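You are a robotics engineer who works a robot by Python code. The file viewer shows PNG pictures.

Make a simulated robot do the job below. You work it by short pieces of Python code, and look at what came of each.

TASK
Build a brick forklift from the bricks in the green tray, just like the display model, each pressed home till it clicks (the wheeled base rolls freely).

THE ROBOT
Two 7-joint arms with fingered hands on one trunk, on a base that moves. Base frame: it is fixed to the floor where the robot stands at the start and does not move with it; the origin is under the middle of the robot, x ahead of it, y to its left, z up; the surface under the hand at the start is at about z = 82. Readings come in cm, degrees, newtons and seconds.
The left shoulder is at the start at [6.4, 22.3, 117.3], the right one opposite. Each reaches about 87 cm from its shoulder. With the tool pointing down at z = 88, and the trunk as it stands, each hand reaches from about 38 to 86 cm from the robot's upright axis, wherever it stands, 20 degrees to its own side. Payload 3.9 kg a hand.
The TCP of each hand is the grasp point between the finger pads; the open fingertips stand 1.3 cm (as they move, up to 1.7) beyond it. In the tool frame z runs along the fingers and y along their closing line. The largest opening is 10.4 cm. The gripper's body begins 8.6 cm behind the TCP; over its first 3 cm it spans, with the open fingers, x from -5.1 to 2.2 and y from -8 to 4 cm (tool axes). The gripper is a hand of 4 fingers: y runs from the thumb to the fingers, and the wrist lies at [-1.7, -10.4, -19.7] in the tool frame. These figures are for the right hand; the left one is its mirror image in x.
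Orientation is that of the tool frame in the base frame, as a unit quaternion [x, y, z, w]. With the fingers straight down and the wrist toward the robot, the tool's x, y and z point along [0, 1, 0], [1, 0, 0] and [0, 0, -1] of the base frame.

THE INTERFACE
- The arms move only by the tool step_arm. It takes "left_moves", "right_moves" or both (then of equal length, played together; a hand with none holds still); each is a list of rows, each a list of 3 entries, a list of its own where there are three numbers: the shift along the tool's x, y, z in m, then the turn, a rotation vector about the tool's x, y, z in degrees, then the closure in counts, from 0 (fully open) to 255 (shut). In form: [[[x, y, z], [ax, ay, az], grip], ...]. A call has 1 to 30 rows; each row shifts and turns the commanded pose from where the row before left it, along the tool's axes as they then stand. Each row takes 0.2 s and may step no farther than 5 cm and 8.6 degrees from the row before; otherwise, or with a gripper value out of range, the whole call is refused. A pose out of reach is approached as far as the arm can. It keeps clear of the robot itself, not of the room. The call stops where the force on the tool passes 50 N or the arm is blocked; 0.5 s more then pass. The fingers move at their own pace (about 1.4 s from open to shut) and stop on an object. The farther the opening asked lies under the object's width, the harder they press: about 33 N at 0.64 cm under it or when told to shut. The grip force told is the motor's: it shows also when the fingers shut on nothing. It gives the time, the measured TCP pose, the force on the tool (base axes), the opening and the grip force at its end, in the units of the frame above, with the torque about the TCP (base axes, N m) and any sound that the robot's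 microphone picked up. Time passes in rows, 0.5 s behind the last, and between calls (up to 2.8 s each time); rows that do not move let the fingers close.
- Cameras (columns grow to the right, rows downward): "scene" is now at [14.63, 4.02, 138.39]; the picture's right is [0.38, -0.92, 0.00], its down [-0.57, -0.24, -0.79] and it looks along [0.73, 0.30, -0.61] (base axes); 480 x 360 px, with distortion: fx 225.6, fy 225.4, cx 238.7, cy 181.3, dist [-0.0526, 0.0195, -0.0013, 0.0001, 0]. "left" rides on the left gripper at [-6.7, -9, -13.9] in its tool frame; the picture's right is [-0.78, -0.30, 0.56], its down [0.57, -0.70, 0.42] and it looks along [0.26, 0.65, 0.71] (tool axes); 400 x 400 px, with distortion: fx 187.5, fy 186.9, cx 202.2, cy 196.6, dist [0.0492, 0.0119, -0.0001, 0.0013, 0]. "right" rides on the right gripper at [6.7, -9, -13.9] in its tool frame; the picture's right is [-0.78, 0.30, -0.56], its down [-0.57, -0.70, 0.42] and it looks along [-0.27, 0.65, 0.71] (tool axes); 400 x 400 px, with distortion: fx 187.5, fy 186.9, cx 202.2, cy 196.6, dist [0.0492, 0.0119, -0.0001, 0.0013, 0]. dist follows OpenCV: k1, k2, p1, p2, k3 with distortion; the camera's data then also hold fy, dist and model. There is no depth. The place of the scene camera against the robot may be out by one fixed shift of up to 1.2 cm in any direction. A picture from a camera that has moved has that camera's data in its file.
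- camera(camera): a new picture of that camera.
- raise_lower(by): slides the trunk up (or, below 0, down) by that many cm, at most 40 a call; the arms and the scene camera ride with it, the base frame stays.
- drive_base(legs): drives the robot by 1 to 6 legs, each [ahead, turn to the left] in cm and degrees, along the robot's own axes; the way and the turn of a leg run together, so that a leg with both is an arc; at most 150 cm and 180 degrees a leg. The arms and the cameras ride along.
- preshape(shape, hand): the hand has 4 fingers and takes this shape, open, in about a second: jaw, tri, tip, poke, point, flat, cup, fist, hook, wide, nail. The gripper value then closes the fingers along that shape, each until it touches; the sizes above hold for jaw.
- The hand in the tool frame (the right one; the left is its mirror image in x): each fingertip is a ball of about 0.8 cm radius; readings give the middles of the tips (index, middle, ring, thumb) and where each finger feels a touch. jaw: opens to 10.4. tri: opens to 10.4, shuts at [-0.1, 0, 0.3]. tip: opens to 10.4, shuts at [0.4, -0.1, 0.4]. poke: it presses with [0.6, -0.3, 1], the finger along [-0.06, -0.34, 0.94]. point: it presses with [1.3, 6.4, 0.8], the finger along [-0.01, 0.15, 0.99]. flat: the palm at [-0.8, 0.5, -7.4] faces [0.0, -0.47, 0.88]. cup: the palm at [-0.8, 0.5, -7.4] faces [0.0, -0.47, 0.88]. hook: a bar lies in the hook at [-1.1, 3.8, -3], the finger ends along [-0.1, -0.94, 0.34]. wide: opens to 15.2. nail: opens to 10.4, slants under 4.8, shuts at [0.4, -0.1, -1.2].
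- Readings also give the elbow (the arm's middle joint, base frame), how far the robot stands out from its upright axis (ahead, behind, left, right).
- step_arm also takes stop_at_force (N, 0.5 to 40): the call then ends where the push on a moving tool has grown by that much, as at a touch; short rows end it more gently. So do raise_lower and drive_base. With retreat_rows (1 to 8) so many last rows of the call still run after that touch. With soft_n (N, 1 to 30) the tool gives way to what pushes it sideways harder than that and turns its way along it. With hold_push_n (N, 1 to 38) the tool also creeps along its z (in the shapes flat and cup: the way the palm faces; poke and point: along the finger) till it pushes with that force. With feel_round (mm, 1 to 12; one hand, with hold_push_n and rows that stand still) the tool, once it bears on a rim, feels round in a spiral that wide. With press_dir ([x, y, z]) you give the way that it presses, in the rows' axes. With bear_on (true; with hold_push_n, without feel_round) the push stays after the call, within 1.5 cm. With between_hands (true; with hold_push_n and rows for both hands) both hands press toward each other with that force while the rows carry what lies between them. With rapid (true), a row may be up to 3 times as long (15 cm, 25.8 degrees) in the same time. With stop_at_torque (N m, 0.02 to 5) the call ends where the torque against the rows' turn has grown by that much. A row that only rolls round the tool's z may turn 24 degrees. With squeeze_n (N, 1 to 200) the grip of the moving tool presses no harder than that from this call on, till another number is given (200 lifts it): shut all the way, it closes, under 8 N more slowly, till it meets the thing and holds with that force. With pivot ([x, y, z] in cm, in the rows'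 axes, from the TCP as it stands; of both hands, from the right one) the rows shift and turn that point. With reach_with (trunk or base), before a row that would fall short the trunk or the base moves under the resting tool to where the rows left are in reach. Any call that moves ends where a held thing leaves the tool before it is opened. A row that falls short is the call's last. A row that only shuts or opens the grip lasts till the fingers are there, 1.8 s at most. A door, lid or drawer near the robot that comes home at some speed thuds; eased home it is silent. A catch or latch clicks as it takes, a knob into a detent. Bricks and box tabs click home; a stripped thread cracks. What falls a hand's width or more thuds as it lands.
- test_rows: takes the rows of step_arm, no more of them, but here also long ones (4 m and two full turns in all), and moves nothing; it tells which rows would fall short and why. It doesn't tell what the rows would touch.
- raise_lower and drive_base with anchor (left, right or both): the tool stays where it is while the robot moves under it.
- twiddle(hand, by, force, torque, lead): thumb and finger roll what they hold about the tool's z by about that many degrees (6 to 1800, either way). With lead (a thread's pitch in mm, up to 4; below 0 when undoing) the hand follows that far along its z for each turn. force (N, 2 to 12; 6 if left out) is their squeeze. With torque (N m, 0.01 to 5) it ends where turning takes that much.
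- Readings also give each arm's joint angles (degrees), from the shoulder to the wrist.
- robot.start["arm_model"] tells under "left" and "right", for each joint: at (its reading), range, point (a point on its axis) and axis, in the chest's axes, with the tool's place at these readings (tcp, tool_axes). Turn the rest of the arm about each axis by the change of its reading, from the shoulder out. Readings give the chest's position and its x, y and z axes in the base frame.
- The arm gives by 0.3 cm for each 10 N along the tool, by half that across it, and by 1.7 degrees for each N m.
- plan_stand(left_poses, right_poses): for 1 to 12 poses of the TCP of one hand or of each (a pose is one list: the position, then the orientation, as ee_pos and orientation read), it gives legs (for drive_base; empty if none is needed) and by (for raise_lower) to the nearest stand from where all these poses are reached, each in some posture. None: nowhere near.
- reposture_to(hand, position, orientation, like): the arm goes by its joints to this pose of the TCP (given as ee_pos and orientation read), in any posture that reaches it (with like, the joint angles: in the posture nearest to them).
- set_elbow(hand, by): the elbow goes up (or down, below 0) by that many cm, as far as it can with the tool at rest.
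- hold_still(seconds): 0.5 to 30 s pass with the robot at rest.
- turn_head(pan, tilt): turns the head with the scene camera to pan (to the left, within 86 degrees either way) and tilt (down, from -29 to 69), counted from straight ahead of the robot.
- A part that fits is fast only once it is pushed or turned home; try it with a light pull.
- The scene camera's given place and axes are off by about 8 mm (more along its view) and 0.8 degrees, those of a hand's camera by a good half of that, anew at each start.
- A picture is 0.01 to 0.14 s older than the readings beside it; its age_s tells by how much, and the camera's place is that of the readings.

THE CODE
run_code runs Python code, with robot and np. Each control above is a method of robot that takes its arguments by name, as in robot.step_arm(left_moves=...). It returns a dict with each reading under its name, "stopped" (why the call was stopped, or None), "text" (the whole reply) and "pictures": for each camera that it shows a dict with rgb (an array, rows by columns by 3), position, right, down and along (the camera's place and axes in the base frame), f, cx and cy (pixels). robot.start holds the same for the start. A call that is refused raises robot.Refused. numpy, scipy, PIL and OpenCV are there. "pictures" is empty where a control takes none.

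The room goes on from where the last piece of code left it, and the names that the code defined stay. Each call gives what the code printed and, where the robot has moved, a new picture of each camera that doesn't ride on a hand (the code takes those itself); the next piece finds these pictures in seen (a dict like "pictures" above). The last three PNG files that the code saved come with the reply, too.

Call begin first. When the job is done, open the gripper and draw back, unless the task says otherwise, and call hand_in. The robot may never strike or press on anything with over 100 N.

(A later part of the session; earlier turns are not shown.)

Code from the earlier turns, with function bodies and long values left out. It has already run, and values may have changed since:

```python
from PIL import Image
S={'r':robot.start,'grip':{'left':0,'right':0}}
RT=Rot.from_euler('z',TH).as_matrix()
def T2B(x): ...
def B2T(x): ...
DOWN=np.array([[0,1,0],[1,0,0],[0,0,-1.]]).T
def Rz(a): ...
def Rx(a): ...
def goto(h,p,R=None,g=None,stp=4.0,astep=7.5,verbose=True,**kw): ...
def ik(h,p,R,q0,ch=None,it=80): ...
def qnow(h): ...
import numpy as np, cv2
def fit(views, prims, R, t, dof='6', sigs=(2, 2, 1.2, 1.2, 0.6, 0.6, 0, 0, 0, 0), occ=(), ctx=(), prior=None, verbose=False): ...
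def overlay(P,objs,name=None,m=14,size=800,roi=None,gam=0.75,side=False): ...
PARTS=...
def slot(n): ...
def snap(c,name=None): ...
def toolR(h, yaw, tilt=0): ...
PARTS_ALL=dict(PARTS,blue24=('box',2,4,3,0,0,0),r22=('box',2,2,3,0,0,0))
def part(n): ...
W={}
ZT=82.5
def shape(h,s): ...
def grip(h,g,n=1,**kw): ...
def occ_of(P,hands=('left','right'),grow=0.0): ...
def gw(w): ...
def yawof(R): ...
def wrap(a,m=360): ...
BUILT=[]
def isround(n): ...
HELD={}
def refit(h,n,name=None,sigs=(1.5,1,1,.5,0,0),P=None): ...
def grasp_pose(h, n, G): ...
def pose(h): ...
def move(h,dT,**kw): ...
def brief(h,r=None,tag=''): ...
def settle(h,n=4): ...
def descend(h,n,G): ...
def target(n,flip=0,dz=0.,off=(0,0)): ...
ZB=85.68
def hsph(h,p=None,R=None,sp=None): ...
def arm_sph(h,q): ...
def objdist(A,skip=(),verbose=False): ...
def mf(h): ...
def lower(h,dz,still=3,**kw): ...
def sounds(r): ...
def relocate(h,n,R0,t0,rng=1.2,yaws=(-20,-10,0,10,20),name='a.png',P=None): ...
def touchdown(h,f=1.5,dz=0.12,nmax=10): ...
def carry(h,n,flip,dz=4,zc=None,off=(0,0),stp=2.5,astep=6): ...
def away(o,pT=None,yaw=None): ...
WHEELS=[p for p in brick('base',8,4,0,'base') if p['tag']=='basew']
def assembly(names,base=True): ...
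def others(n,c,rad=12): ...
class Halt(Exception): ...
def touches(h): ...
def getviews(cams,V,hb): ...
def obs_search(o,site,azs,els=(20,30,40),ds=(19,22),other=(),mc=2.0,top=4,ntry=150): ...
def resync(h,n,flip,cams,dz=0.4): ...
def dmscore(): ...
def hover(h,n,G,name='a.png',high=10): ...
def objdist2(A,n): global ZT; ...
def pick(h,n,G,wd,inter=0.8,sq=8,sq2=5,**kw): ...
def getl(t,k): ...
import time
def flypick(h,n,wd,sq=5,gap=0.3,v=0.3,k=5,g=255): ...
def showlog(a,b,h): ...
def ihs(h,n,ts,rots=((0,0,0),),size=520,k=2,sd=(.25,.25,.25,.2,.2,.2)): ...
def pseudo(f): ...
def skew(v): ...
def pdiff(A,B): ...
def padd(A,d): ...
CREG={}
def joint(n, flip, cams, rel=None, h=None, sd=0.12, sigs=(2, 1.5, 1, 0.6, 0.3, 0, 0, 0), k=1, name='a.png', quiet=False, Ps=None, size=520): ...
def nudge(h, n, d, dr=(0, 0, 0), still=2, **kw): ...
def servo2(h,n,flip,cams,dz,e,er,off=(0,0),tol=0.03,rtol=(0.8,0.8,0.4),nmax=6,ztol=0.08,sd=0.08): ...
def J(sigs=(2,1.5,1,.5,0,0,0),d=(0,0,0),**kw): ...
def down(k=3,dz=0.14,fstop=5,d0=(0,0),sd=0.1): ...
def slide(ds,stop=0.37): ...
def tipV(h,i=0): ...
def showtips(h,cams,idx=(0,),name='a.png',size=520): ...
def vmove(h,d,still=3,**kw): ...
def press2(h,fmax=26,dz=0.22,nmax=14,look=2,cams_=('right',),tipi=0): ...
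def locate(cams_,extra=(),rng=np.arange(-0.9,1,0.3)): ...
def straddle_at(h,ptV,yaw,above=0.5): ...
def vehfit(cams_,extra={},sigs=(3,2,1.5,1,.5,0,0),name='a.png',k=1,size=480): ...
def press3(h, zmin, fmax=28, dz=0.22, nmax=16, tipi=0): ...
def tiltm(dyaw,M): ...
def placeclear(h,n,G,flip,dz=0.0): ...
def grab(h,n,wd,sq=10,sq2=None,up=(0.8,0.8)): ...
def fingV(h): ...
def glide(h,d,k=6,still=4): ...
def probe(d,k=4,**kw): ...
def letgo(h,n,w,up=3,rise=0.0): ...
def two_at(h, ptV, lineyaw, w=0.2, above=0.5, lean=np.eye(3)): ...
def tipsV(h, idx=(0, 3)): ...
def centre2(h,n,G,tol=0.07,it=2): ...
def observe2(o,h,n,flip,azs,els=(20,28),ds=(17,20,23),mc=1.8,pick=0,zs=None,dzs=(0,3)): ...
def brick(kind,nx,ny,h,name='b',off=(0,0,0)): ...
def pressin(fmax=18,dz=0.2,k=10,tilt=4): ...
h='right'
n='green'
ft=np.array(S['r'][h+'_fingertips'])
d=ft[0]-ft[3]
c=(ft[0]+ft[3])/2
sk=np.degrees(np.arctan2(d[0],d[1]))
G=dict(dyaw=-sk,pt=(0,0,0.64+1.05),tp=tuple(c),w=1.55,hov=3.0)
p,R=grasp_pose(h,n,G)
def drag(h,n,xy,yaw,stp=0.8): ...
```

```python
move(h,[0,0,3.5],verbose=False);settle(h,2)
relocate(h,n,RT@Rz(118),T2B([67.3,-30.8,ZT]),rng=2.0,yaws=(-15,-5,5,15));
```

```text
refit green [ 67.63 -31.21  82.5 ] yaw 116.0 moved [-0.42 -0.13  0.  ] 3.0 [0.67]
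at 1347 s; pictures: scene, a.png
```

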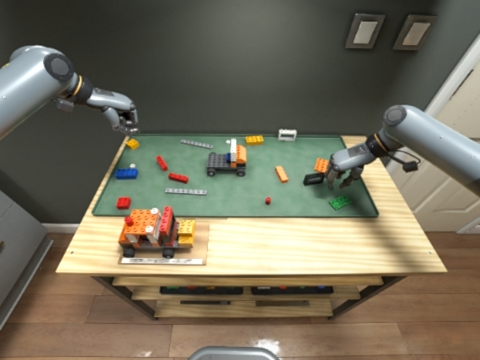

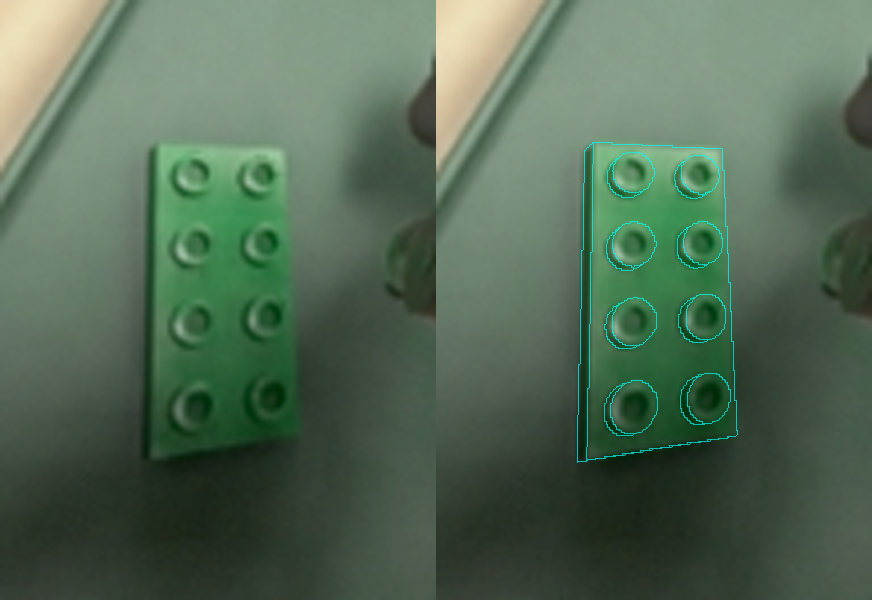

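```python
def pushpart(h,n,pt,dyawline,w,path,hz=1.08,back=0.7,name='a.png'):
    # two fingertips behind the part (pt in the part frame, their line at dyawline), then along path [(x,y,yaw),...]
    global G
    grip(h,gw(w));settle(h,3);ft=np.array(S['r'][h+'_fingertips']);d=ft[0]-ft[3];c=(ft[0]+ft[3])/2;sk=np.degrees(np.arctan2(d[0],d[1]))
    G=dict(dyaw=dyawline-sk,pt=(*pt,hz),tp=tuple(c),w=w,hov=2.5)
    hover(h,n,G,high=4,name=None);p,R=grasp_pose(h,n,G);goto(h,p,R,stop_at_force=3,verbose=False);settle(h,2);brief(h)
    u=np.array([*pt,0.]);u/=np.linalg.norm(u);W[n]=(W[n][0],W[n][1]+W[n][0]@u*0.4)
    for x,y,a in path:
        r=drag(h,n,(x,y),a)
        if r['stopped']: break
    goto(h,pose(h)[0]+W[n][0]@u*back,verbose=False);move(h,[0,0,3],verbose=False,stop_at_force=4);settle(h,2)
    relocate(h,n,*W[n],name=name)
pushpart(h,n,(0,2.75),0,2.2,[(69.2,-30.5,103),(70.6,-30.3,90)])
```

```text
hover [ 65.53 -32.22  83.96] yaw 104 [ 35.  65. -36.  86. 110. -85. -86.] 0.0 30 other arm 54.7 forearm (np.float64(15.61204996073424), 'floor')
refit green [ 67.63 -31.05  82.5 ] yaw 115.9 moved [-0.01  0.16  0.  ] -0.1 [0.67]
  clearance at grasp (np.float64(0.1700000000000017), 'floor') excl. floor (7.17, 'kwin') x range low 63.3 67.0 y -35.2 -29.3
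 T [ 65.52 -32.03  83.95] F [-0.5 -0.9  0.2] M [0.01 0.02 0.  ] w 1.9 gf 0.0 tips [[0.79, 1.73, 0.44], [-1.21, -0.37, -4.63], [0.02, -1.93, 0.32]] {'mean force': [0.16, -0.18, -0.17]} 
 T [ 67.31 -30.96  83.96] F [ 0.2 -0.3  0.5] M [ 0.01 -0.    0.  ] w 1.89 gf 0.0 tips [[0.79, 1.73, 0.44], [-1.21, -0.37, -4.63], [0.02, -1.93, 0.32]] {'mean force': [-0.3, -0.24, 0.47]} 
 T [ 68.58 -30.34  84.01] F [ 0.2  0.7 -0.3] M [-0.   -0.03  0.02] w 1.89 gf 0.0 tips [[0.79, 1.73, 0.44], [-1.21, -0.37, -4.63], [0.02, -1.93, 0.32]] {'mean force': [0.33, -0.18, -0.17]} 
refit green [ 71.29 -30.52  82.5 ] yaw 79.0 moved [-0.06  0.06  0.  ] 9.0 [0.45]
at 1361 s; pictures: scene, a.png
```

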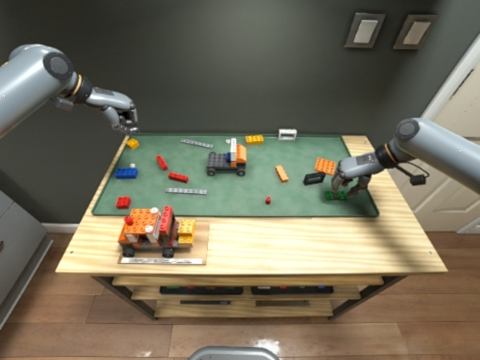

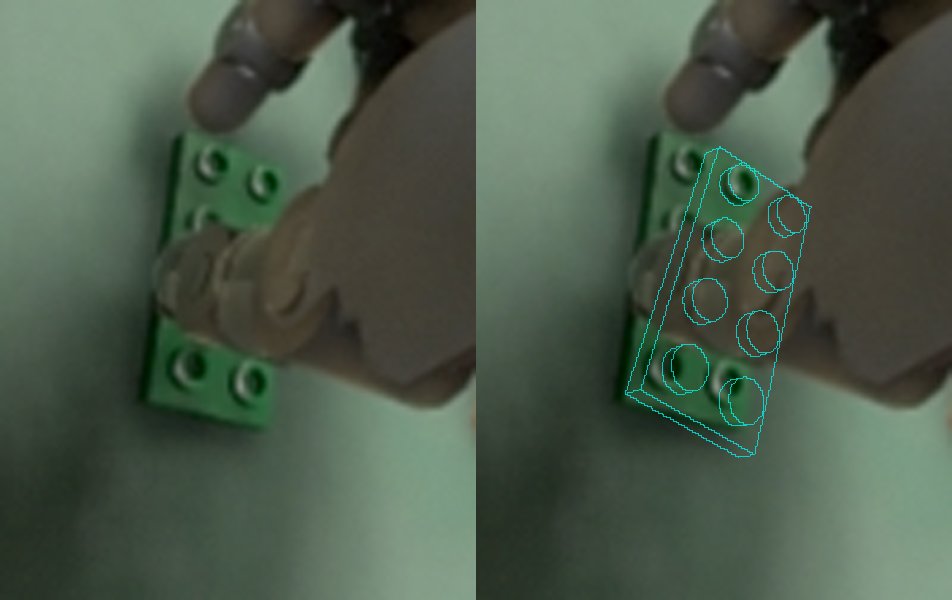

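```python
W[n]=(RT@Rz(90),T2B([70.5,-30.3,ZT]))
goto(h,T2B([70.5,-35,89]),toolR(h,-15),verbose=False);settle(h,2)
relocate(h,n,*W[n],name='b.png')
y0=B2T(W[n][1])
pushpart(h,n,(-4.3,0),-90,0.7,[(70.4,y0[1]+4,90),(70.4,-18,90)])
```

```text
refit green [ 71.28 -31.79  82.5 ] yaw 72.2 moved [0.08 0.05 0.  ] 2.2 [0.6]
hover [ 69.77 -36.28  83.95] yaw -38 [ 23.  72. -44. 113.  29. -74.  89.] 0.0 31 other arm 49.6 forearm (np.float64(15.602646354290727), 'floor')
refit green [ 71.15 -31.68  82.5 ] yaw 67.8 moved [-0.13  0.11  0.  ] -4.4 [0.61]
  clearance at grasp (np.float64(0.12000000000000455), 'floor') excl. floor (8.19, 'roof') x range low 67.2 71.8 y -37.3 -34.0
 T [ 69.36 -36.15  83.96] F [-0.2  0.1  0.2] M [-0.   -0.01 -0.01] w 0.77 gf 0.1 tips [[0.82, 1.01, 0.48], [-1.13, -0.37, -4.51], [0.03, -1.19, 0.26]] {'mean force': [0.11, 0.21, -0.18]} 
 T [ 70.33 -32.19  84.07] F [ 0.7 -0.8  0.4] M [0.04 0.01 0.01] w 0.78 gf 0.2 tips [[0.78, 1.1, 0.42], [-1.13, -0.37, -4.51], [0.03, -1.19, 0.26]] {'mean force': [-0.17, -1.39, 0.8], 'touch': [[1.17, 0.89, 1.04], None, None, [0.24, -1.2, 1.07]]} 
  EXTRA {'stopped in row 2 (right hand)': 'the held thing left the tool; the commanded pose is now the measured one'}
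 T [ 70.19 -22.41  83.87] F [-0.9  0.9  0.2] M [ 0.01 -0.01 -0.01] w 0.82 gf 0.1 tips [[0.81, 0.98, 0.35], [-1.08, -0.4, -4.55], [-0.04, -1.18, 0.26]] {'mean force': [0.25, -0.22, 0.0]} stopped in row 2 (right hand): the held thing left the tool; the commanded pose is now the measured one
refit green [ 69.89 -18.88  82.5 ] yaw 117.9 moved [-0.09  0.24  0.  ] 7.9 [0.52]
at 1383 s; pictures: scene, b.png, a.png
```

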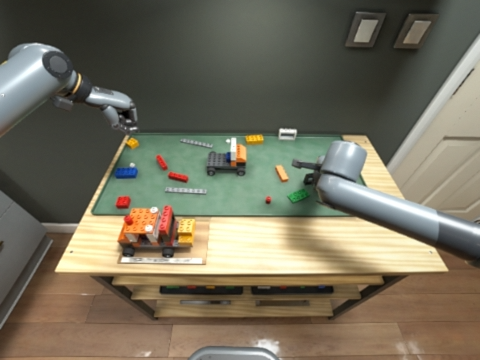

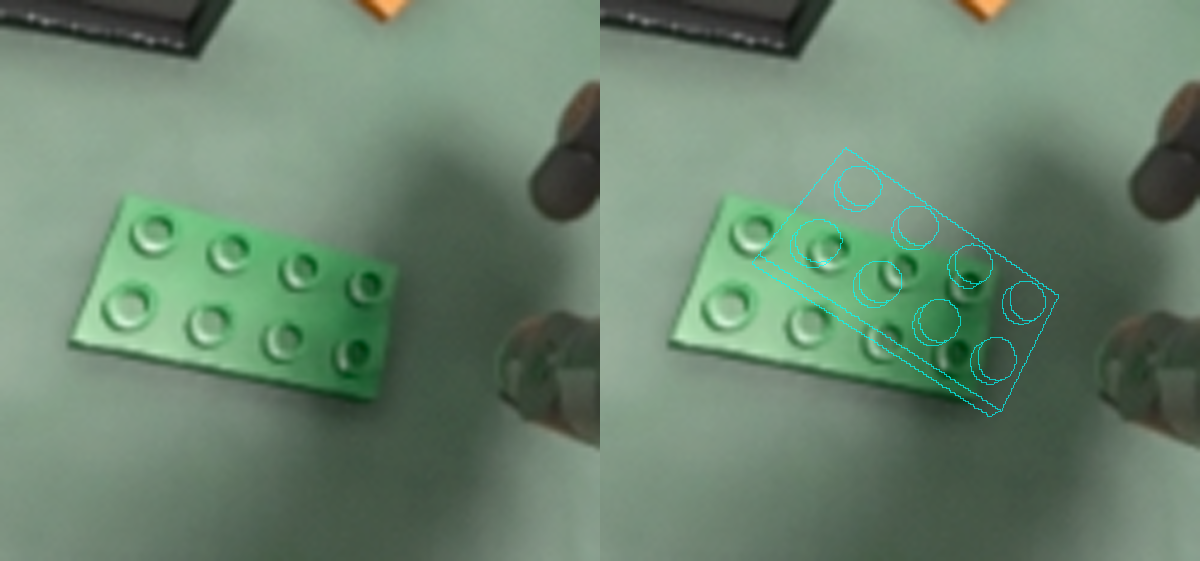

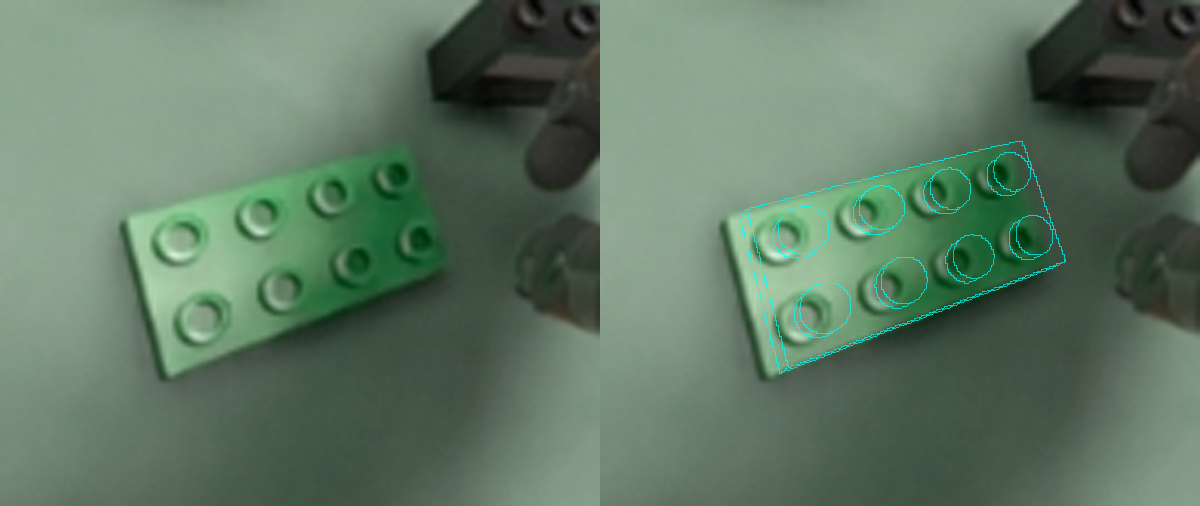

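```python
def refit2(h,n,rng=0.6,yaws=(-8,0,8),name='a.png',P=None,stepxy=0.6):
    P=P or snap(h);R,t=W[n];occ=occ_of(P)+others(n,t);pr=part(n);res=[];g=np.arange(-rng,rng+.01,stepxy)
    for a in ((0,) if isround(n) else yaws):
        for x in g:
            for y in g:
                R2,t2,inf=fit([P],pr,Rz(a)@R,t+[x,y,0],'xy' if isround(n) else 'xyyaw',sigs=(1.5,1),occ=occ);res.append((np.nan_to_num(inf['sc'][0]),R2,t2))
    res.sort(key=lambda r:-r[0]);out=[]
    for s,R2,t2 in res[:4]:
        R2,t2,inf=fit([P],pr,R2,t2,'xy' if isround(n) else 'xyyaw',sigs=(1.2,1,.5,0,0),occ=occ);out.append((np.nan_to_num(inf['sc'][0]),R2,t2))
    s,R2,t2=max(out,key=lambda r:r[0]);W[n]=(R2,t2);print('refit2',n,B2T(t2),'yaw %.1f'%yawof(R2),[o[0] for o in out])
    if name: overlay(P,[(pr,R2,t2)],name,m=25,size=500,side=True)
    return P
t0=time.time();refit2(h,n,name='b.png');print(time.time()-t0)
_rel=relocate;relocate=lambda h,n,R,t,name='a.png':None
pushpart(h,n,(0,2.75),0,2.4,[(70.6,-17.8,100),(71.5,-17.6,82)]);relocate=_rel
move(h,[3.5,0,0],verbose=False);settle(h,2);refit2(h,n);
```

```text
refit2 green [ 70.74 -18.18  82.5 ] yaw 116.9 [np.float32(0.58), np.float32(0.6), np.float32(0.56), np.float32(0.55)]
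4.638634443283081
hover [ 68.64 -19.26  83.86] yaw 105 [ 46.  55. -46.  87. 105. -78. -74.] 0.0 37 other arm 41.5 forearm (np.float64(11.548560712970698), 'kwin')
refit green [ 71.02 -17.83  82.5 ] yaw 117.2 moved [0.28 0.35 0.  ] 0.3 [0.54]
  clearance at grasp (np.float64(0.09000000000000341), 'floor') excl. floor (3.2, 'kwin') x range low 66.6 70.5 y -22.2 -16.0
  EXTRA {'stopped in row 1 (right hand)': "the force on the tool changed by as much as was asked; the commanded pose now lies on the row's line, as far along as the tool got"}
STOP stopped in row 1 (right hand): the force on the tool changed by as much as was asked; the commanded pose now lies on the row's line, as far along as the tool got
right at T [ 68.71 -18.88  84.8 ] err 0.96 0.2 F [0.1, 0.4, 0.3] w 2.61
 T [ 68.76 -18.96  84.75] F [-0.2 -0.3  1.4] M [0.05 0.   0.02] w 2.28 gf 0.1 tips [[0.78, 1.91, 0.5], [-1.08, -0.4, -4.55], [-0.06, -2.14, 0.14]] {'mean force': [-0.08, -0.12, 1.64], 'touch': [[0.52, 2.0, 1.3], None, None, None]} 
 T [ 68.72 -18.27  84.76] F [0.  0.3 0. ] M [-0.01  0.01 -0.01] w 2.65 gf 0.2 tips [[0.76, 1.91, 0.46], [-1.08, -0.4, -4.55], [-0.06, -2.14, 0.14]] {'mean force': [-0.13, 0.11, 0.03]} 
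 T [ 69.5  -17.44  84.84] F [ 0.1 -0.  -0.4] M [ 0.01 -0.01  0.  ] w 2.65 gf 0.1 tips [[0.76, 1.91, 0.46], [-1.08, -0.4, -4.55], [-0.06, -2.14, 0.14]] {'mean force': [-0.07, 0.06, 0.11]} 
refit2 green [ 72.4  -17.27  82.5 ] yaw 93.5 [np.float32(0.73), np.float32(0.68), np.float32(0.66), np.float32(0.62)]
at 1404 s; pictures: scene, b.png, a.png
```

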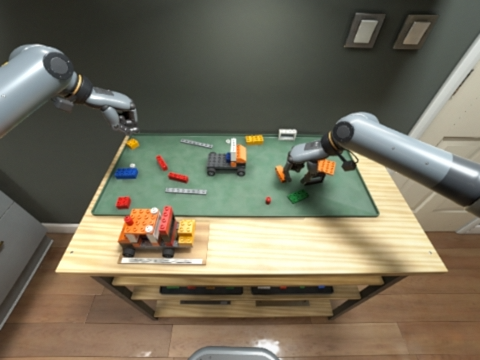

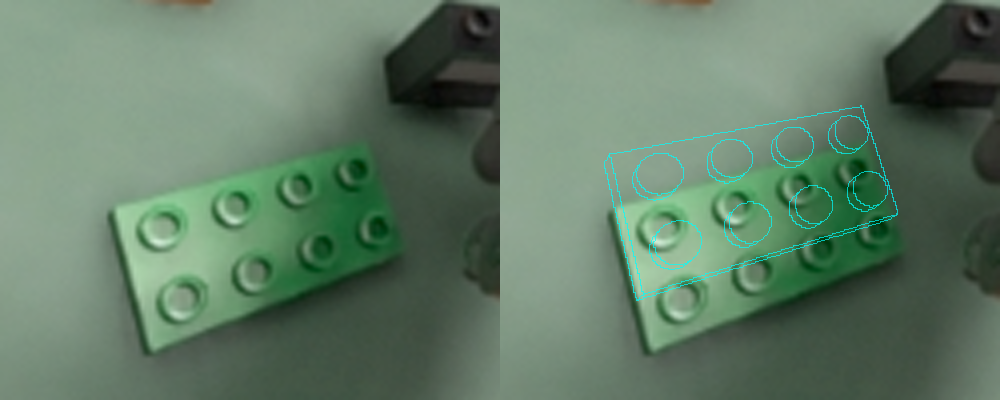

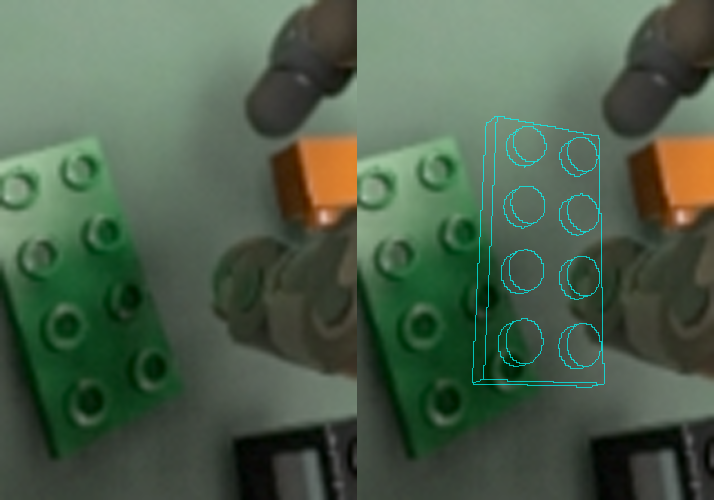

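```python
def refit2(h,n,rng=0.6,yaws=(-8,0,8),name='a.png',P=None,stepxy=0.6):
    P=P or snap(h);R,t=W[n];occ=occ_of(P)+others(n,t);pr=part(n);res=[];g=np.arange(-rng,rng+.01,stepxy);dof='xy' if isround(n) else 'xyyaw'
    q=lambda inf: float(np.sqrt(max(np.linalg.det(inf['H'][:2,:2]),0))**.5)
    for a in ((0,) if isround(n) else yaws):
        for x in g:
            for y in g:
                R2,t2,inf=fit([P],pr,Rz(a)@R,t+[x,y,0],dof,sigs=(1.5,1,1),occ=occ);res.append((q(inf),R2,t2))
    res.sort(key=lambda r:-r[0]);out=[]
    for s,R2,t2 in res[:4]:
        R2,t2,inf=fit([P],pr,R2,t2,dof,sigs=(1.2,1,.5,0,0),occ=occ);out.append((q(inf),R2,t2,inf['sc'][0]))
    s,R2,t2,_=max(out,key=lambda r:r[0]);W[n]=(R2,t2);print('refit2',n,B2T(t2),'yaw %.1f'%yawof(R2),[(round(o[0]),round(float(o[3]),2)) for o in out])
    if name: overlay(P,[(pr,R2,t2)],name,m=25,size=500,side=True)
    return P
W[n]=(RT@Rz(112),T2B([69.5,-17.9,ZT]));refit2(h,n,rng=1.2);
```

```text
refit2 green [ 69.63 -18.6   82.5 ] yaw 118.0 [(203, 0.53), (203, 0.53), (153, 0.52), (101, 0.45)]
at 1404 s; pictures: a.png
```

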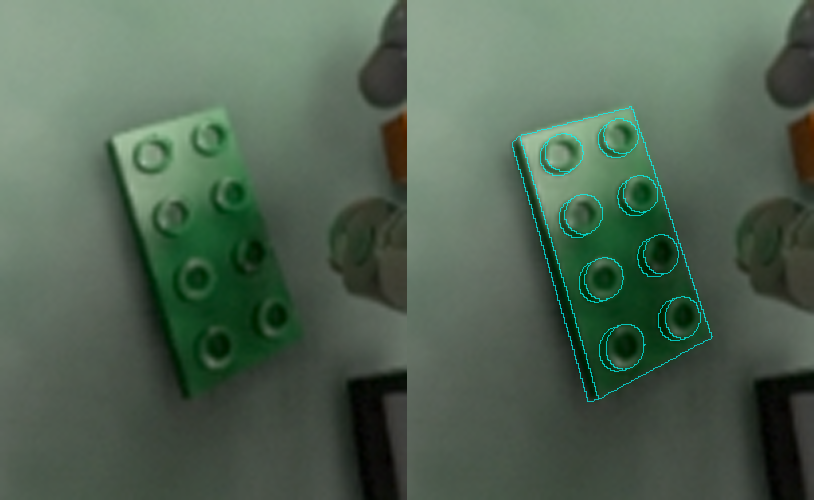

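```python
def pushpart(h,n,pt,dyawline,w,path,hz=1.05,back=0.7,name='a.png',view=(0,0,0)):
    global G
    grip(h,gw(w));settle(h,3);ft=np.array(S['r'][h+'_fingertips']);d=ft[0]-ft[3];c=(ft[0]+ft[3])/2;sk=np.degrees(np.arctan2(d[0],d[1]))
    G=dict(dyaw=dyawline-sk,pt=(*pt,hz),tp=tuple(c),w=w,hov=2.5);p,R=grasp_pose(h,n,G);p0=pose(h)[0]
    q,e_,m=ik(h,p,R,qnow(h));print('push from',B2T(p),'yaw %.0f'%yawof(R@DOWN.T),round(e_,2),round(m),objdist2(hsph(h,p,R),n));assert e_<0.3
    goto(h,[p[0],p[1],max(p0[2],p[2]+4)],R,verbose=False,stop_at_force=5);r=goto(h,p,R,stop_at_force=3,verbose=False);settle(h,2);brief(h)
    if r['stopped'] or mf(h)[2]>1: raise Halt('touched on the way down')
    u=np.array([*pt,0.]);u/=np.linalg.norm(u);W[n]=(W[n][0],W[n][1]+W[n][0]@u*0.35)
    for x,y,a in path:
        r=drag(h,n,(x,y),a)
        if r['stopped']: print('stopped');break
    goto(h,pose(h)[0]+W[n][0]@u*back,verbose=False);move(h,[0,0,3.5],verbose=False,stop_at_force=4)
    if any(view): move(h,view,verbose=False)
    settle(h,2);refit2(h,n,name=name,rng=1.2,yaws=(-12,0,12))
pushpart(h,n,(0,2.75),0,2.4,[(70.7,-18.1,103),(71.8,-18,90)],view=(5,0,1.5))
```

```text
push from [ 67.5  -19.68  83.85] yaw 107 0.0 36 (3.91, 'kwin')
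 T [ 67.5  -19.79  83.98] F [ 0.1  0.7 -0.2] M [-0.02 -0.02  0.01] w 2.65 gf 0.1 tips [[0.76, 1.91, 0.46], [-1.08, -0.4, -4.55], [-0.06, -2.14, 0.14]] {'mean force': [0.03, 0.09, 0.23]} 
 T [ 68.69 -18.48  83.86] F [-0.6 -0.2 -0.4] M [-0.    0.02 -0.01] w 2.65 gf 0.0 tips [[0.76, 1.91, 0.46], [-1.08, -0.4, -4.55], [-0.06, -2.14, 0.14]] {'mean force': [0.05, 0.03, -0.1]} 
 T [ 69.6  -17.97  83.92] F [ 0.1 -0.5  0.8] M [ 0.01 -0.01 -0.02] w 2.65 gf 0.1 tips [[0.76, 1.91, 0.46], [-1.08, -0.4, -4.55], [-0.06, -2.14, 0.14]] {'mean force': [-0.16, 0.14, -0.05]} 
refit2 green [ 71.47 -18.    82.5 ] yaw 95.3 [(189, 0.59), (171, 0.63), (189, 0.59), (189, 0.59)]
at 1418 s; pictures: scene, a.png
```

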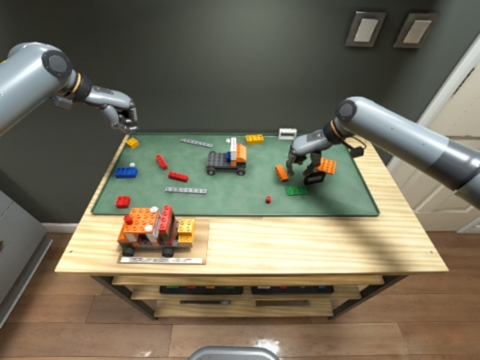

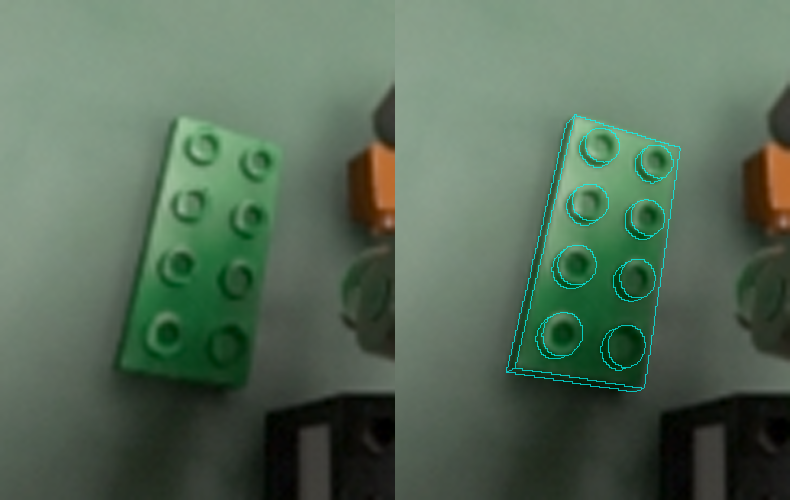

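```python
refit(h,'kwin');
move(h,[0,0,3],verbose=False);shape(h,'tri');grip(h,gw(0.3),squeeze_n=3);settle(h,3)
ft=np.array(S['r'][h+'_fingertips']);c=(ft[0]+ft[1])/2
for a in (0,10,20):
    G=dict(dyaw=0,pt=(-4.5,0,1.1),tp=tuple(c),w=0.3,tilt=tiltm(0,Rx(-a)));p,R=grasp_pose(h,n,G);sp=hsph(h,p,R);print(a,B2T(p),objdist2(sp,n),ik(h,p,R,qnow(h))[1:],(R@[0,0,-1])@RT)
```

```text
refit kwin [ 75.6  -24.21  82.5 ] yaw -166.0 moved [-0.08  0.04  0.  ] -0.5 [0.39]
0 [ 71.82 -23.45  84.02] (0.15, 'kwin') (np.float64(6.093719921028233e-14), np.float64(35.916161799724804)) [0. 0. 1.]
10 [ 71.75 -23.46  83.99] (0.65, 'kwin') (np.float64(2.0075668404075554e-14), np.float64(44.78670835444295)) [-0.17 -0.02  0.98]
20 [ 71.68 -23.46  83.94] (0.69, 'kwin') (np.float64(3.965459725402934e-14), np.float64(44.94035155738439)) [-0.34 -0.03  0.94]
at 1424 s; pictures: scene
```

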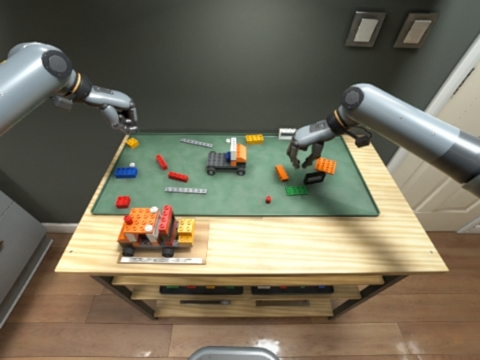

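```python
G=dict(dyaw=0,pt=(-4.6,0.1,1.15),tp=tuple(c),w=0.3,tilt=tiltm(0,Rx(-5)));p,R=grasp_pose(h,n,G);print(objdist2(hsph(h,p,R),n))
goto(h,[p[0],p[1],91],R,verbose=False,stop_at_force=5);r=goto(h,p,R,stop_at_force=3,verbose=False);settle(h,2);brief(h)
assert not r['stopped'] and mf(h)[2]<1
W[n]=(W[n][0],W[n][1]-W[n][0][:,0]*0.4)
drag(h,n,(71.4,-14,),90);drag(h,n,(71.6,-10,),88)
refit2(h,n,rng=1.2,yaws=(-12,0,12));
```

```text
(0.45, 'kwin')
 T [ 71.65 -23.48  84.08] F [ 0.3  0.1 -0.7] M [ 0.05 -0.02  0.  ] w 0.42 gf 0.1 tips [[0.75, 0.92, 0.45], [-1.07, 0.99, 0.4], [0.08, -0.99, 0.3]] {'mean force': [0.35, -0.21, -0.04]} 
  EXTRA {'stopped in row 6 (right hand)': "the force on the tool changed by as much as was asked; the commanded pose now lies on the row's line, as far along as the tool got"}
STOP stopped in row 6 (right hand): the force on the tool changed by as much as was asked; the commanded pose now lies on the row's line, as far along as the tool got
right at T [ 71.21 -20.32  84.13] err 1.23 1.2 F [1.0, -1.5, 0.6] w 0.24
 T [ 71.23 -20.31  84.09] F [-0.2 -0.2  0.9] M [ 0.04 -0.   -0.03] w 0.32 gf 0.0 tips [[0.75, 1.06, 0.39], [-1.12, 0.95, 0.45], [0.14, -1.09, 0.28]] {'mean force': [-0.03, -0.45, 0.37]} 
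 T [ 71.46 -16.41  83.86] F [0.2 0.  0.1] M [ 0.02 -0.01 -0.03] w 0.28 gf 0.0 tips [[0.75, 1.06, 0.39], [-1.13, 0.94, 0.42], [0.14, -1.09, 0.28]] {'mean force': [-0.4, -0.13, 0.07]} 
refit2 green [ 71.7  -11.71  82.5 ] yaw 88.9 [(97, 0.76), (96, 0.76), (72, 0.69), (96, 0.76)]
at 1437 s; pictures: scene, a.png
```

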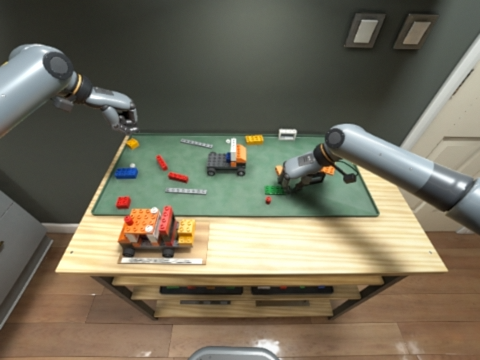

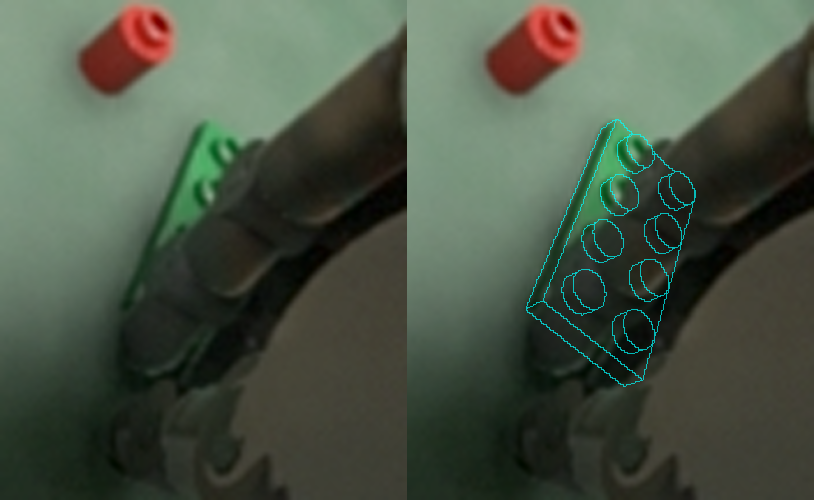

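```python
for y in (-8,-4.5,-1):
    for k in range(3):
        p0=pose(h)[0].copy();w0=W[n];r=drag(h,n,(71.6,y),89)
        if not r['stopped']: break
        W[n]=(w0[0],w0[1]+(pose(h)[0]-p0)*[1,1,0])
    refit(h,n,sigs=(2,1.5,1,.5,0))
move(h,[0,-0.8,0],verbose=False);move(h,[0,0,4],verbose=False);goto(h,T2B([73,-6,90]),toolR(h,30),verbose=False);settle(h,2)
refit2(h,n,rng=1.2,yaws=(-12,0,12));refit(h,'beacon');
```

```text
T [ 71.27 -12.73  84.02] F [ 0.8 -0.5  1.1] M [0. 0. 0.] w 0.3 gf 0.0 tips [[0.75, 1.06, 0.39], [-1.13, 1.07, 0.38], [0.14, -1.09, 0.28]] {'mean force': [-0.2, -0.68, 0.54], 'touch': [None, [-1.16, 2.04, 0.59], None, None]} 
refit green [71.49 -7.86 82.5 ] yaw 88.7 moved [-0.11  0.14  0.  ] -0.3 [0.76]
 T [71.37 -9.36 84.02] F [ 0.2 -0.4  0.8] M [ 0.02 -0.01 -0.06] w 0.28 gf 0.0 tips [[0.81, 0.91, 0.39], [-1.12, 0.89, 0.39], [0.14, -1.09, 0.28]] {'mean force': [0.25, -0.5, 0.37], 'touch': [None, [-1.15, 1.92, 0.63], None, None]} 
refit green [71.64 -4.64 82.5 ] yaw 90.1 moved [ 0.04 -0.14  0.  ] 1.1 [0.75]
 T [71.28 -5.66 83.97] F [ 0.3 -1.8  2.6] M [ 0.04 -0.03 -0.04] w 0.32 gf 0.1 tips [[0.81, 0.91, 0.39], [-1.1, 0.94, 0.3], [0.14, -1.09, 0.28]] {'mean force': [1.14, -1.68, 2.4], 'touch': [[0.82, 1.47, 0.86], [-1.06, 1.77, 0.51], None, None]} 
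refit green [71.51 -1.24 82.5 ] yaw 89.3 moved [-0.09 -0.24  0.  ] 0.3 [0.74]
refit2 green [71.53 -1.02 82.5 ] yaw 89.3 [(298, 0.74), (297, 0.74), (298, 0.74), (178, 0.63)]
refit beacon [67.1  -8.87 82.5 ] yaw -20.7 moved [0.01 0.02 0.  ] 0.0 [0.75]
at 1450 s; pictures: scene, a.png
```

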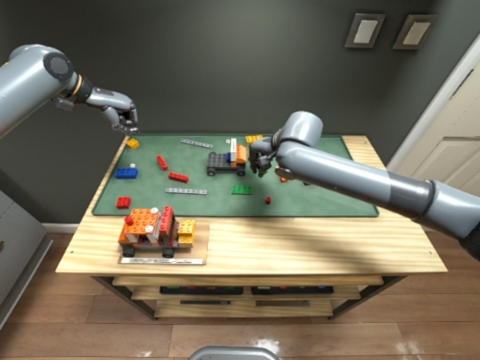

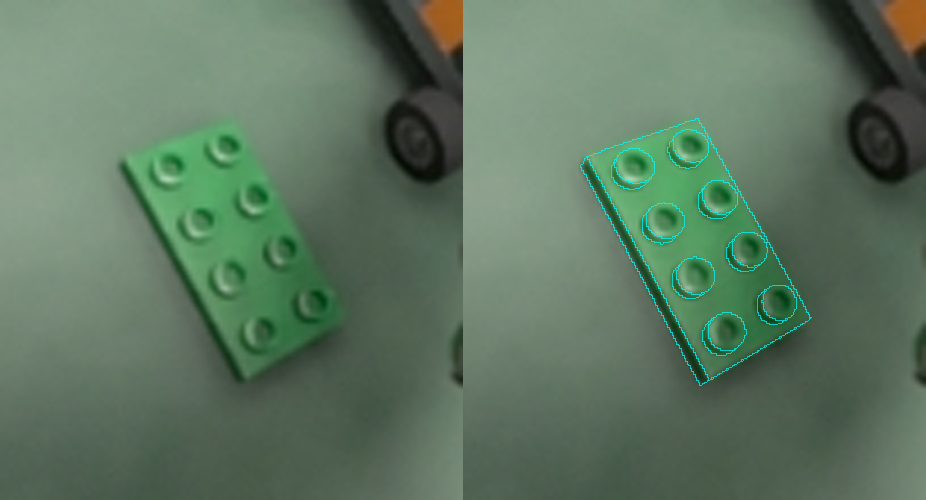

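```python
away('right',[74,-22,100],30);shape('right','fist')
h='left';n='r14a';flip=0
shape(h,'tip')
G=dict(dyaw=-82.5,pt=(0,0,1.08),tp=(-0.5,-0.1,0.36),w=8.0,hov=3.2)
P=hover(h,n,G,high=8)
Pa=descend(h,n,G);print(mf(h));centre2(h,n,G)
Image.fromarray(overlay(snap(h),[(part(n),*W[n])],m=20,size=500,gam=0.6,side=True)).save('b.png')
```

```text
hover [75.98 19.41 83.94] yaw -97 [ 52.  42. -41.  66.  98. -82. -75.] 0.0 33 other arm 31.5 forearm (np.float64(4.9876792725660035), 'model')
refit r14a [75.45 19.63 82.5 ] yaw -15.3 moved [-0.04  0.07  0.  ] -0.8 [0.59]
  clearance at grasp (np.float64(0.07000000000000739), 'floor') excl. floor (1.7, 'r14b') x range low 73.5 77.6 y 14.1 25.5
 T [75.91 19.45 83.95] F [-0.4  0.5 -0.4] M [-0.   -0.01 -0.05] w 8.29 gf 0.0 tips [[-1.0, 4.69, 0.52], [1.1, -0.4, -4.59], [0.05, -4.95, 0.34]] {'mean force': [-0.24, -0.09, -0.29]} 
in tool [-0.25 -0.19  0.4 ] want (-0.5, -0.1, 0.36) dyaw 1.9 [0.44]
[-0.26  0.   -0.29]
  off [0.35 0.11 0.3 ] z 82.23 dyaw 1.4 [0.47]
  off [0.03 0.11 0.34] z 82.18 dyaw 0.8 [0.51]
  off [-0.02 -0.05  0.27] z 82.23 dyaw 0.7 [0.5]
at 1472 s; pictures: scene, a.png, b.png
```

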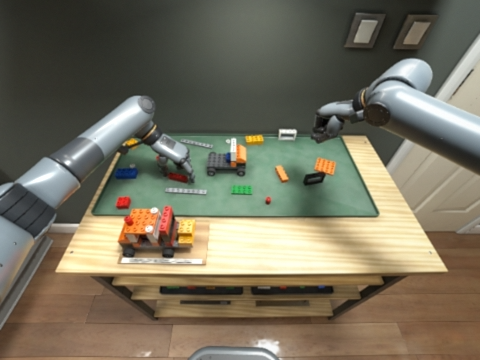

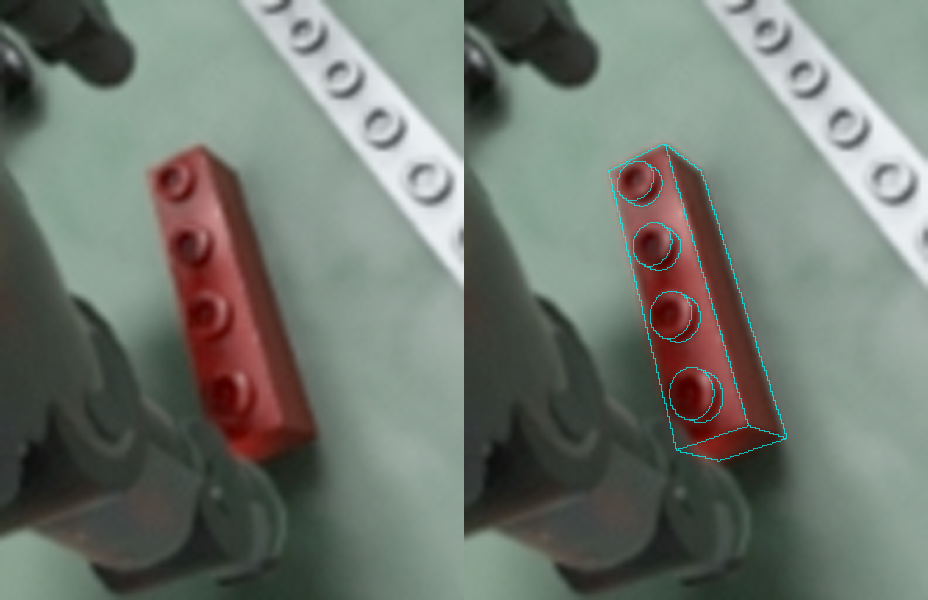

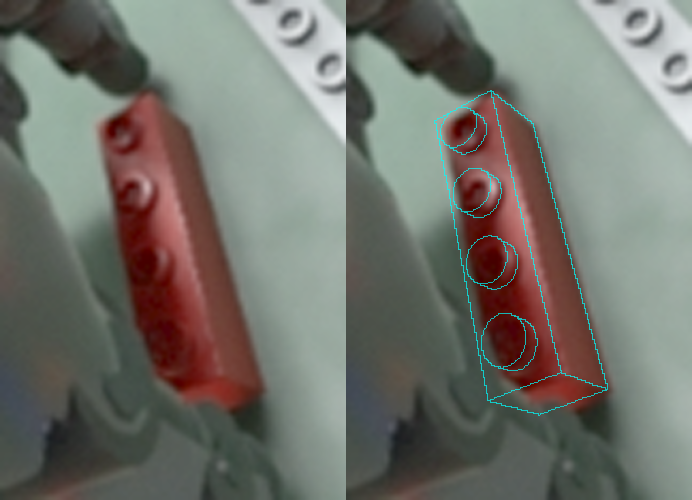

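```python
touchdown(h,f=0.9,dz=0.12,nmax=8);lower(h,-0.17);print(mf(h));centre2(h,n,G,it=1)
ok=grab(h,n,6.4,12,10)
t0_=S['inh'][2];HELD[n]=S['inh']
Image.fromarray(ihs(h,n,[t0_+[0,0,0.1],t0_+[0,-0.3,0.2],t0_+[0,0,0.45]],sd=(.15,.2,.2,.05,.1,.05))).save('a.png')
```

```text
touch at z 83.61 F 1.1
[-0.17  0.16  0.25]
  off [-0.04 -0.01  0.1 ] z 82.25 dyaw 0.7 [0.5]
  shut T [76.24 19.35 83.61] F [ 0.4  0.3 -0.7] M [-0.02 -0.02  0.  ] w 6.15 gf 12.0 tips [[-0.93, 3.34, 0.39], [1.05, -0.3, -4.82], [0.01, -4.11, 0.29]] {'touch': [[-0.85, 2.87, 0.46], None, None, [-0.1, -3.35, 0.26]]} 
  lift T [76.29 19.31 85.37] F [ 0.1 -0.5 -0.4] M [-0.01  0.01  0.  ] w 5.96 gf 11.7 tips [[-0.93, 3.34, 0.39], [1.1, -0.35, -5.58], [0.09, -3.93, 0.35]] {'touch': [[-0.89, 2.9, 0.41], None, None, [0.08, -3.35, 0.29]]} 
  held T [76.28 19.29 85.39] F [-0.6  0.4  0.2] M [-0.   -0.01 -0.05] w 5.99 gf 10.2 tips [[-0.93, 3.34, 0.39], [1.0, -0.11, -5.68], [0.02, -4.02, 0.32]] {'mean force': [-0.28, 0.05, -0.03], 'touch': [[-0.73, 2.92, 0.37], None, None, [-0.08, -3.5, 0.24]]} 
  ih 0.57 [-0.47 -0.13  1.59] [-0.7  0.8  1.2] z 83.87
  ih 0.56 [-0.44 -0.08  1.68] [-0.9  0.4  1.3] z 83.79
  ih 0.53 [-0.46 -0.36  1.53] [-3.1  1.6  2.5] z 83.94
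at 1480 s; pictures: scene, a.png
```

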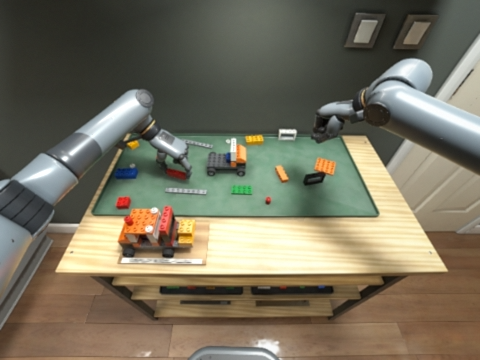

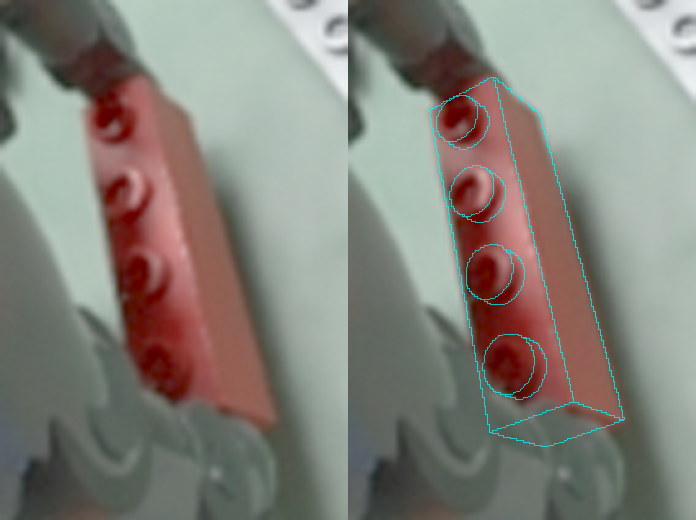

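```python
HELD[n]=(h,HELD[n][1],np.array([-0.48,-0.22,1.52]))
CTX={'floor':False};ATT={};ZBV=85.68
_asm0=assembly;_part0=part
def assembly(names,base=None):
    return _asm0(names,(not CTX['floor']) if base is None else base)
def part(n):
    if n=='veh': 
        P=[p for p in brick('base',8,4,0,'base',(0,0,ZBV-ZT))]
        for m in CTX['VB']: P+=brick(*PARTS[m][:4],m,slot(m)+[0,0,ZBV-ZT])
        return P
    P=list(_part0(n))
    for m in ATT.get(n,[]): P+=brick(*PARTS[m][:4],m,slot(m)-slot(n))
    return P
def others(n,c,rad=12):
    o=[(part(m),*W[m]) for m in W if m not in (n,'base') and m not in BUILT and m not in HELD and np.linalg.norm(W[m][1][:2]-c[:2])<rad]
    if n!='base' and np.linalg.norm(W['base'][1][:2]-c[:2])<rad+5: o.append((assembly(BUILT),*W['base']))
    if not CTX['floor']: o.append((WHEELS,*W['base']))
    return o
def to_floor(m,fl=0):
    # make loose part m the thing built on; fl turns its frame so that x points along the vehicle's forward axis
    global ZB
    if not CTX['floor']:
        CTX['VB']=list(BUILT);W['veh']=(W['base'][0],np.r_[W['base'][1][:2],ZT]);PARTS_ALL['veh']=('box',8,6,15)
    CTX['floor']=True;ZB=ZT;R=W[m][0]@Rz(fl);W['base']=(R,W[m][1]-R@slot(m)*[1,1,0]);BUILT[:]=[m];W[m]=(np.eye(3),np.zeros(3));CREG.clear()
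def to_veh():
    global ZB
    CTX['floor']=False;ZB=ZBV;BUILT[:]=CTX['VB'];R,t=W.pop('veh');W['base']=(R,np.r_[t[:2],ZBV]);CREG.clear()
for m in BUILT: W[m]=(np.eye(3),np.zeros(3))
to_floor('green');print(B2T(W['base'][1]),B2T(target(n)[1]))
move(h,[0,0,3],verbose=False)
carry(h,n,flip,dz=2.2,zc=92)
print(objdist(hsph(h)),objdist(arm_sph(h,qnow(h))))
O=observe2('right',h,n,flip,(-150,-135,-120),els=(24,32),ds=(16,19),zs=0)
cams=['right','left'];vehfit(cams,name=None)
e,er=joint(n,flip,cams,h=h,sd=0.2,sigs=(3,2,2,1.5,1,.6,.3,0,0))
```

```text
[71.49 -4.22 82.5 ] [71.56  1.38 83.14]
carry to [71.72  1.91 86.85] yaw 8 [ 47.  31. -60. 104.  21. -87.  79.] 0.0 28
  to other arm 10.9
 T [71.68  1.94 86.81] F [-0.2 -0.  -0.7] M [-0.   -0.03  0.02] w 5.98 gf 10.1 tips [[-0.93, 3.34, 0.39], [1.0, -0.11, -5.68], [0.02, -4.02, 0.32]] {'mean force': [0.05, -0.04, 0.39], 'touch': [[-0.91, 2.87, 0.43], None, None, [-0.11, -3.37, 0.27]]} 
(np.float64(0.2250972974750789), 'veh') (np.float64(0.8966126883568775), 'model')
[76.2 -7.6 86.1] (-135, 24, 19, 0.6, 0) hand 4.5 obj 2.8 [ 14.  36. -38. 100.   2. -12.  37.] 44
[79.2 -9.3 85.1] (-120, 24, 19, 0.5, -0.45) hand 4.9 obj 2.5 [ 34.  50. -55.  98.  25. -19.  12.] 46
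[79.3 -9.2 85.6] (-120, 32, 19, 0.5, -0.45) hand 2.8 obj 3.0 [ 40.  50. -58. 100.  32. -30.   8.] 44
obs [76.18 -7.67 86.03] elbow [ 29.24 -37.08  93.98]
  veh right [71.49 -4.29 82.5 ] yaw 89.4 [0.68]
  veh left [71.66 -4.41 82.5 ] yaw 89.7 [0.76]
  err [0.08 0.15 2.52] rot [ 1.2  0.3 -0.7] sd [0.02 0.03 0.02] | veh [ 0.12 -0.18] ih [-0.49 -0.29  1.39] chg [-0.01 -0.07 -0.13] sc [[0.68, 0.79], [0.75, 0.74]]
at 1498 s; pictures: scene, a.png
```

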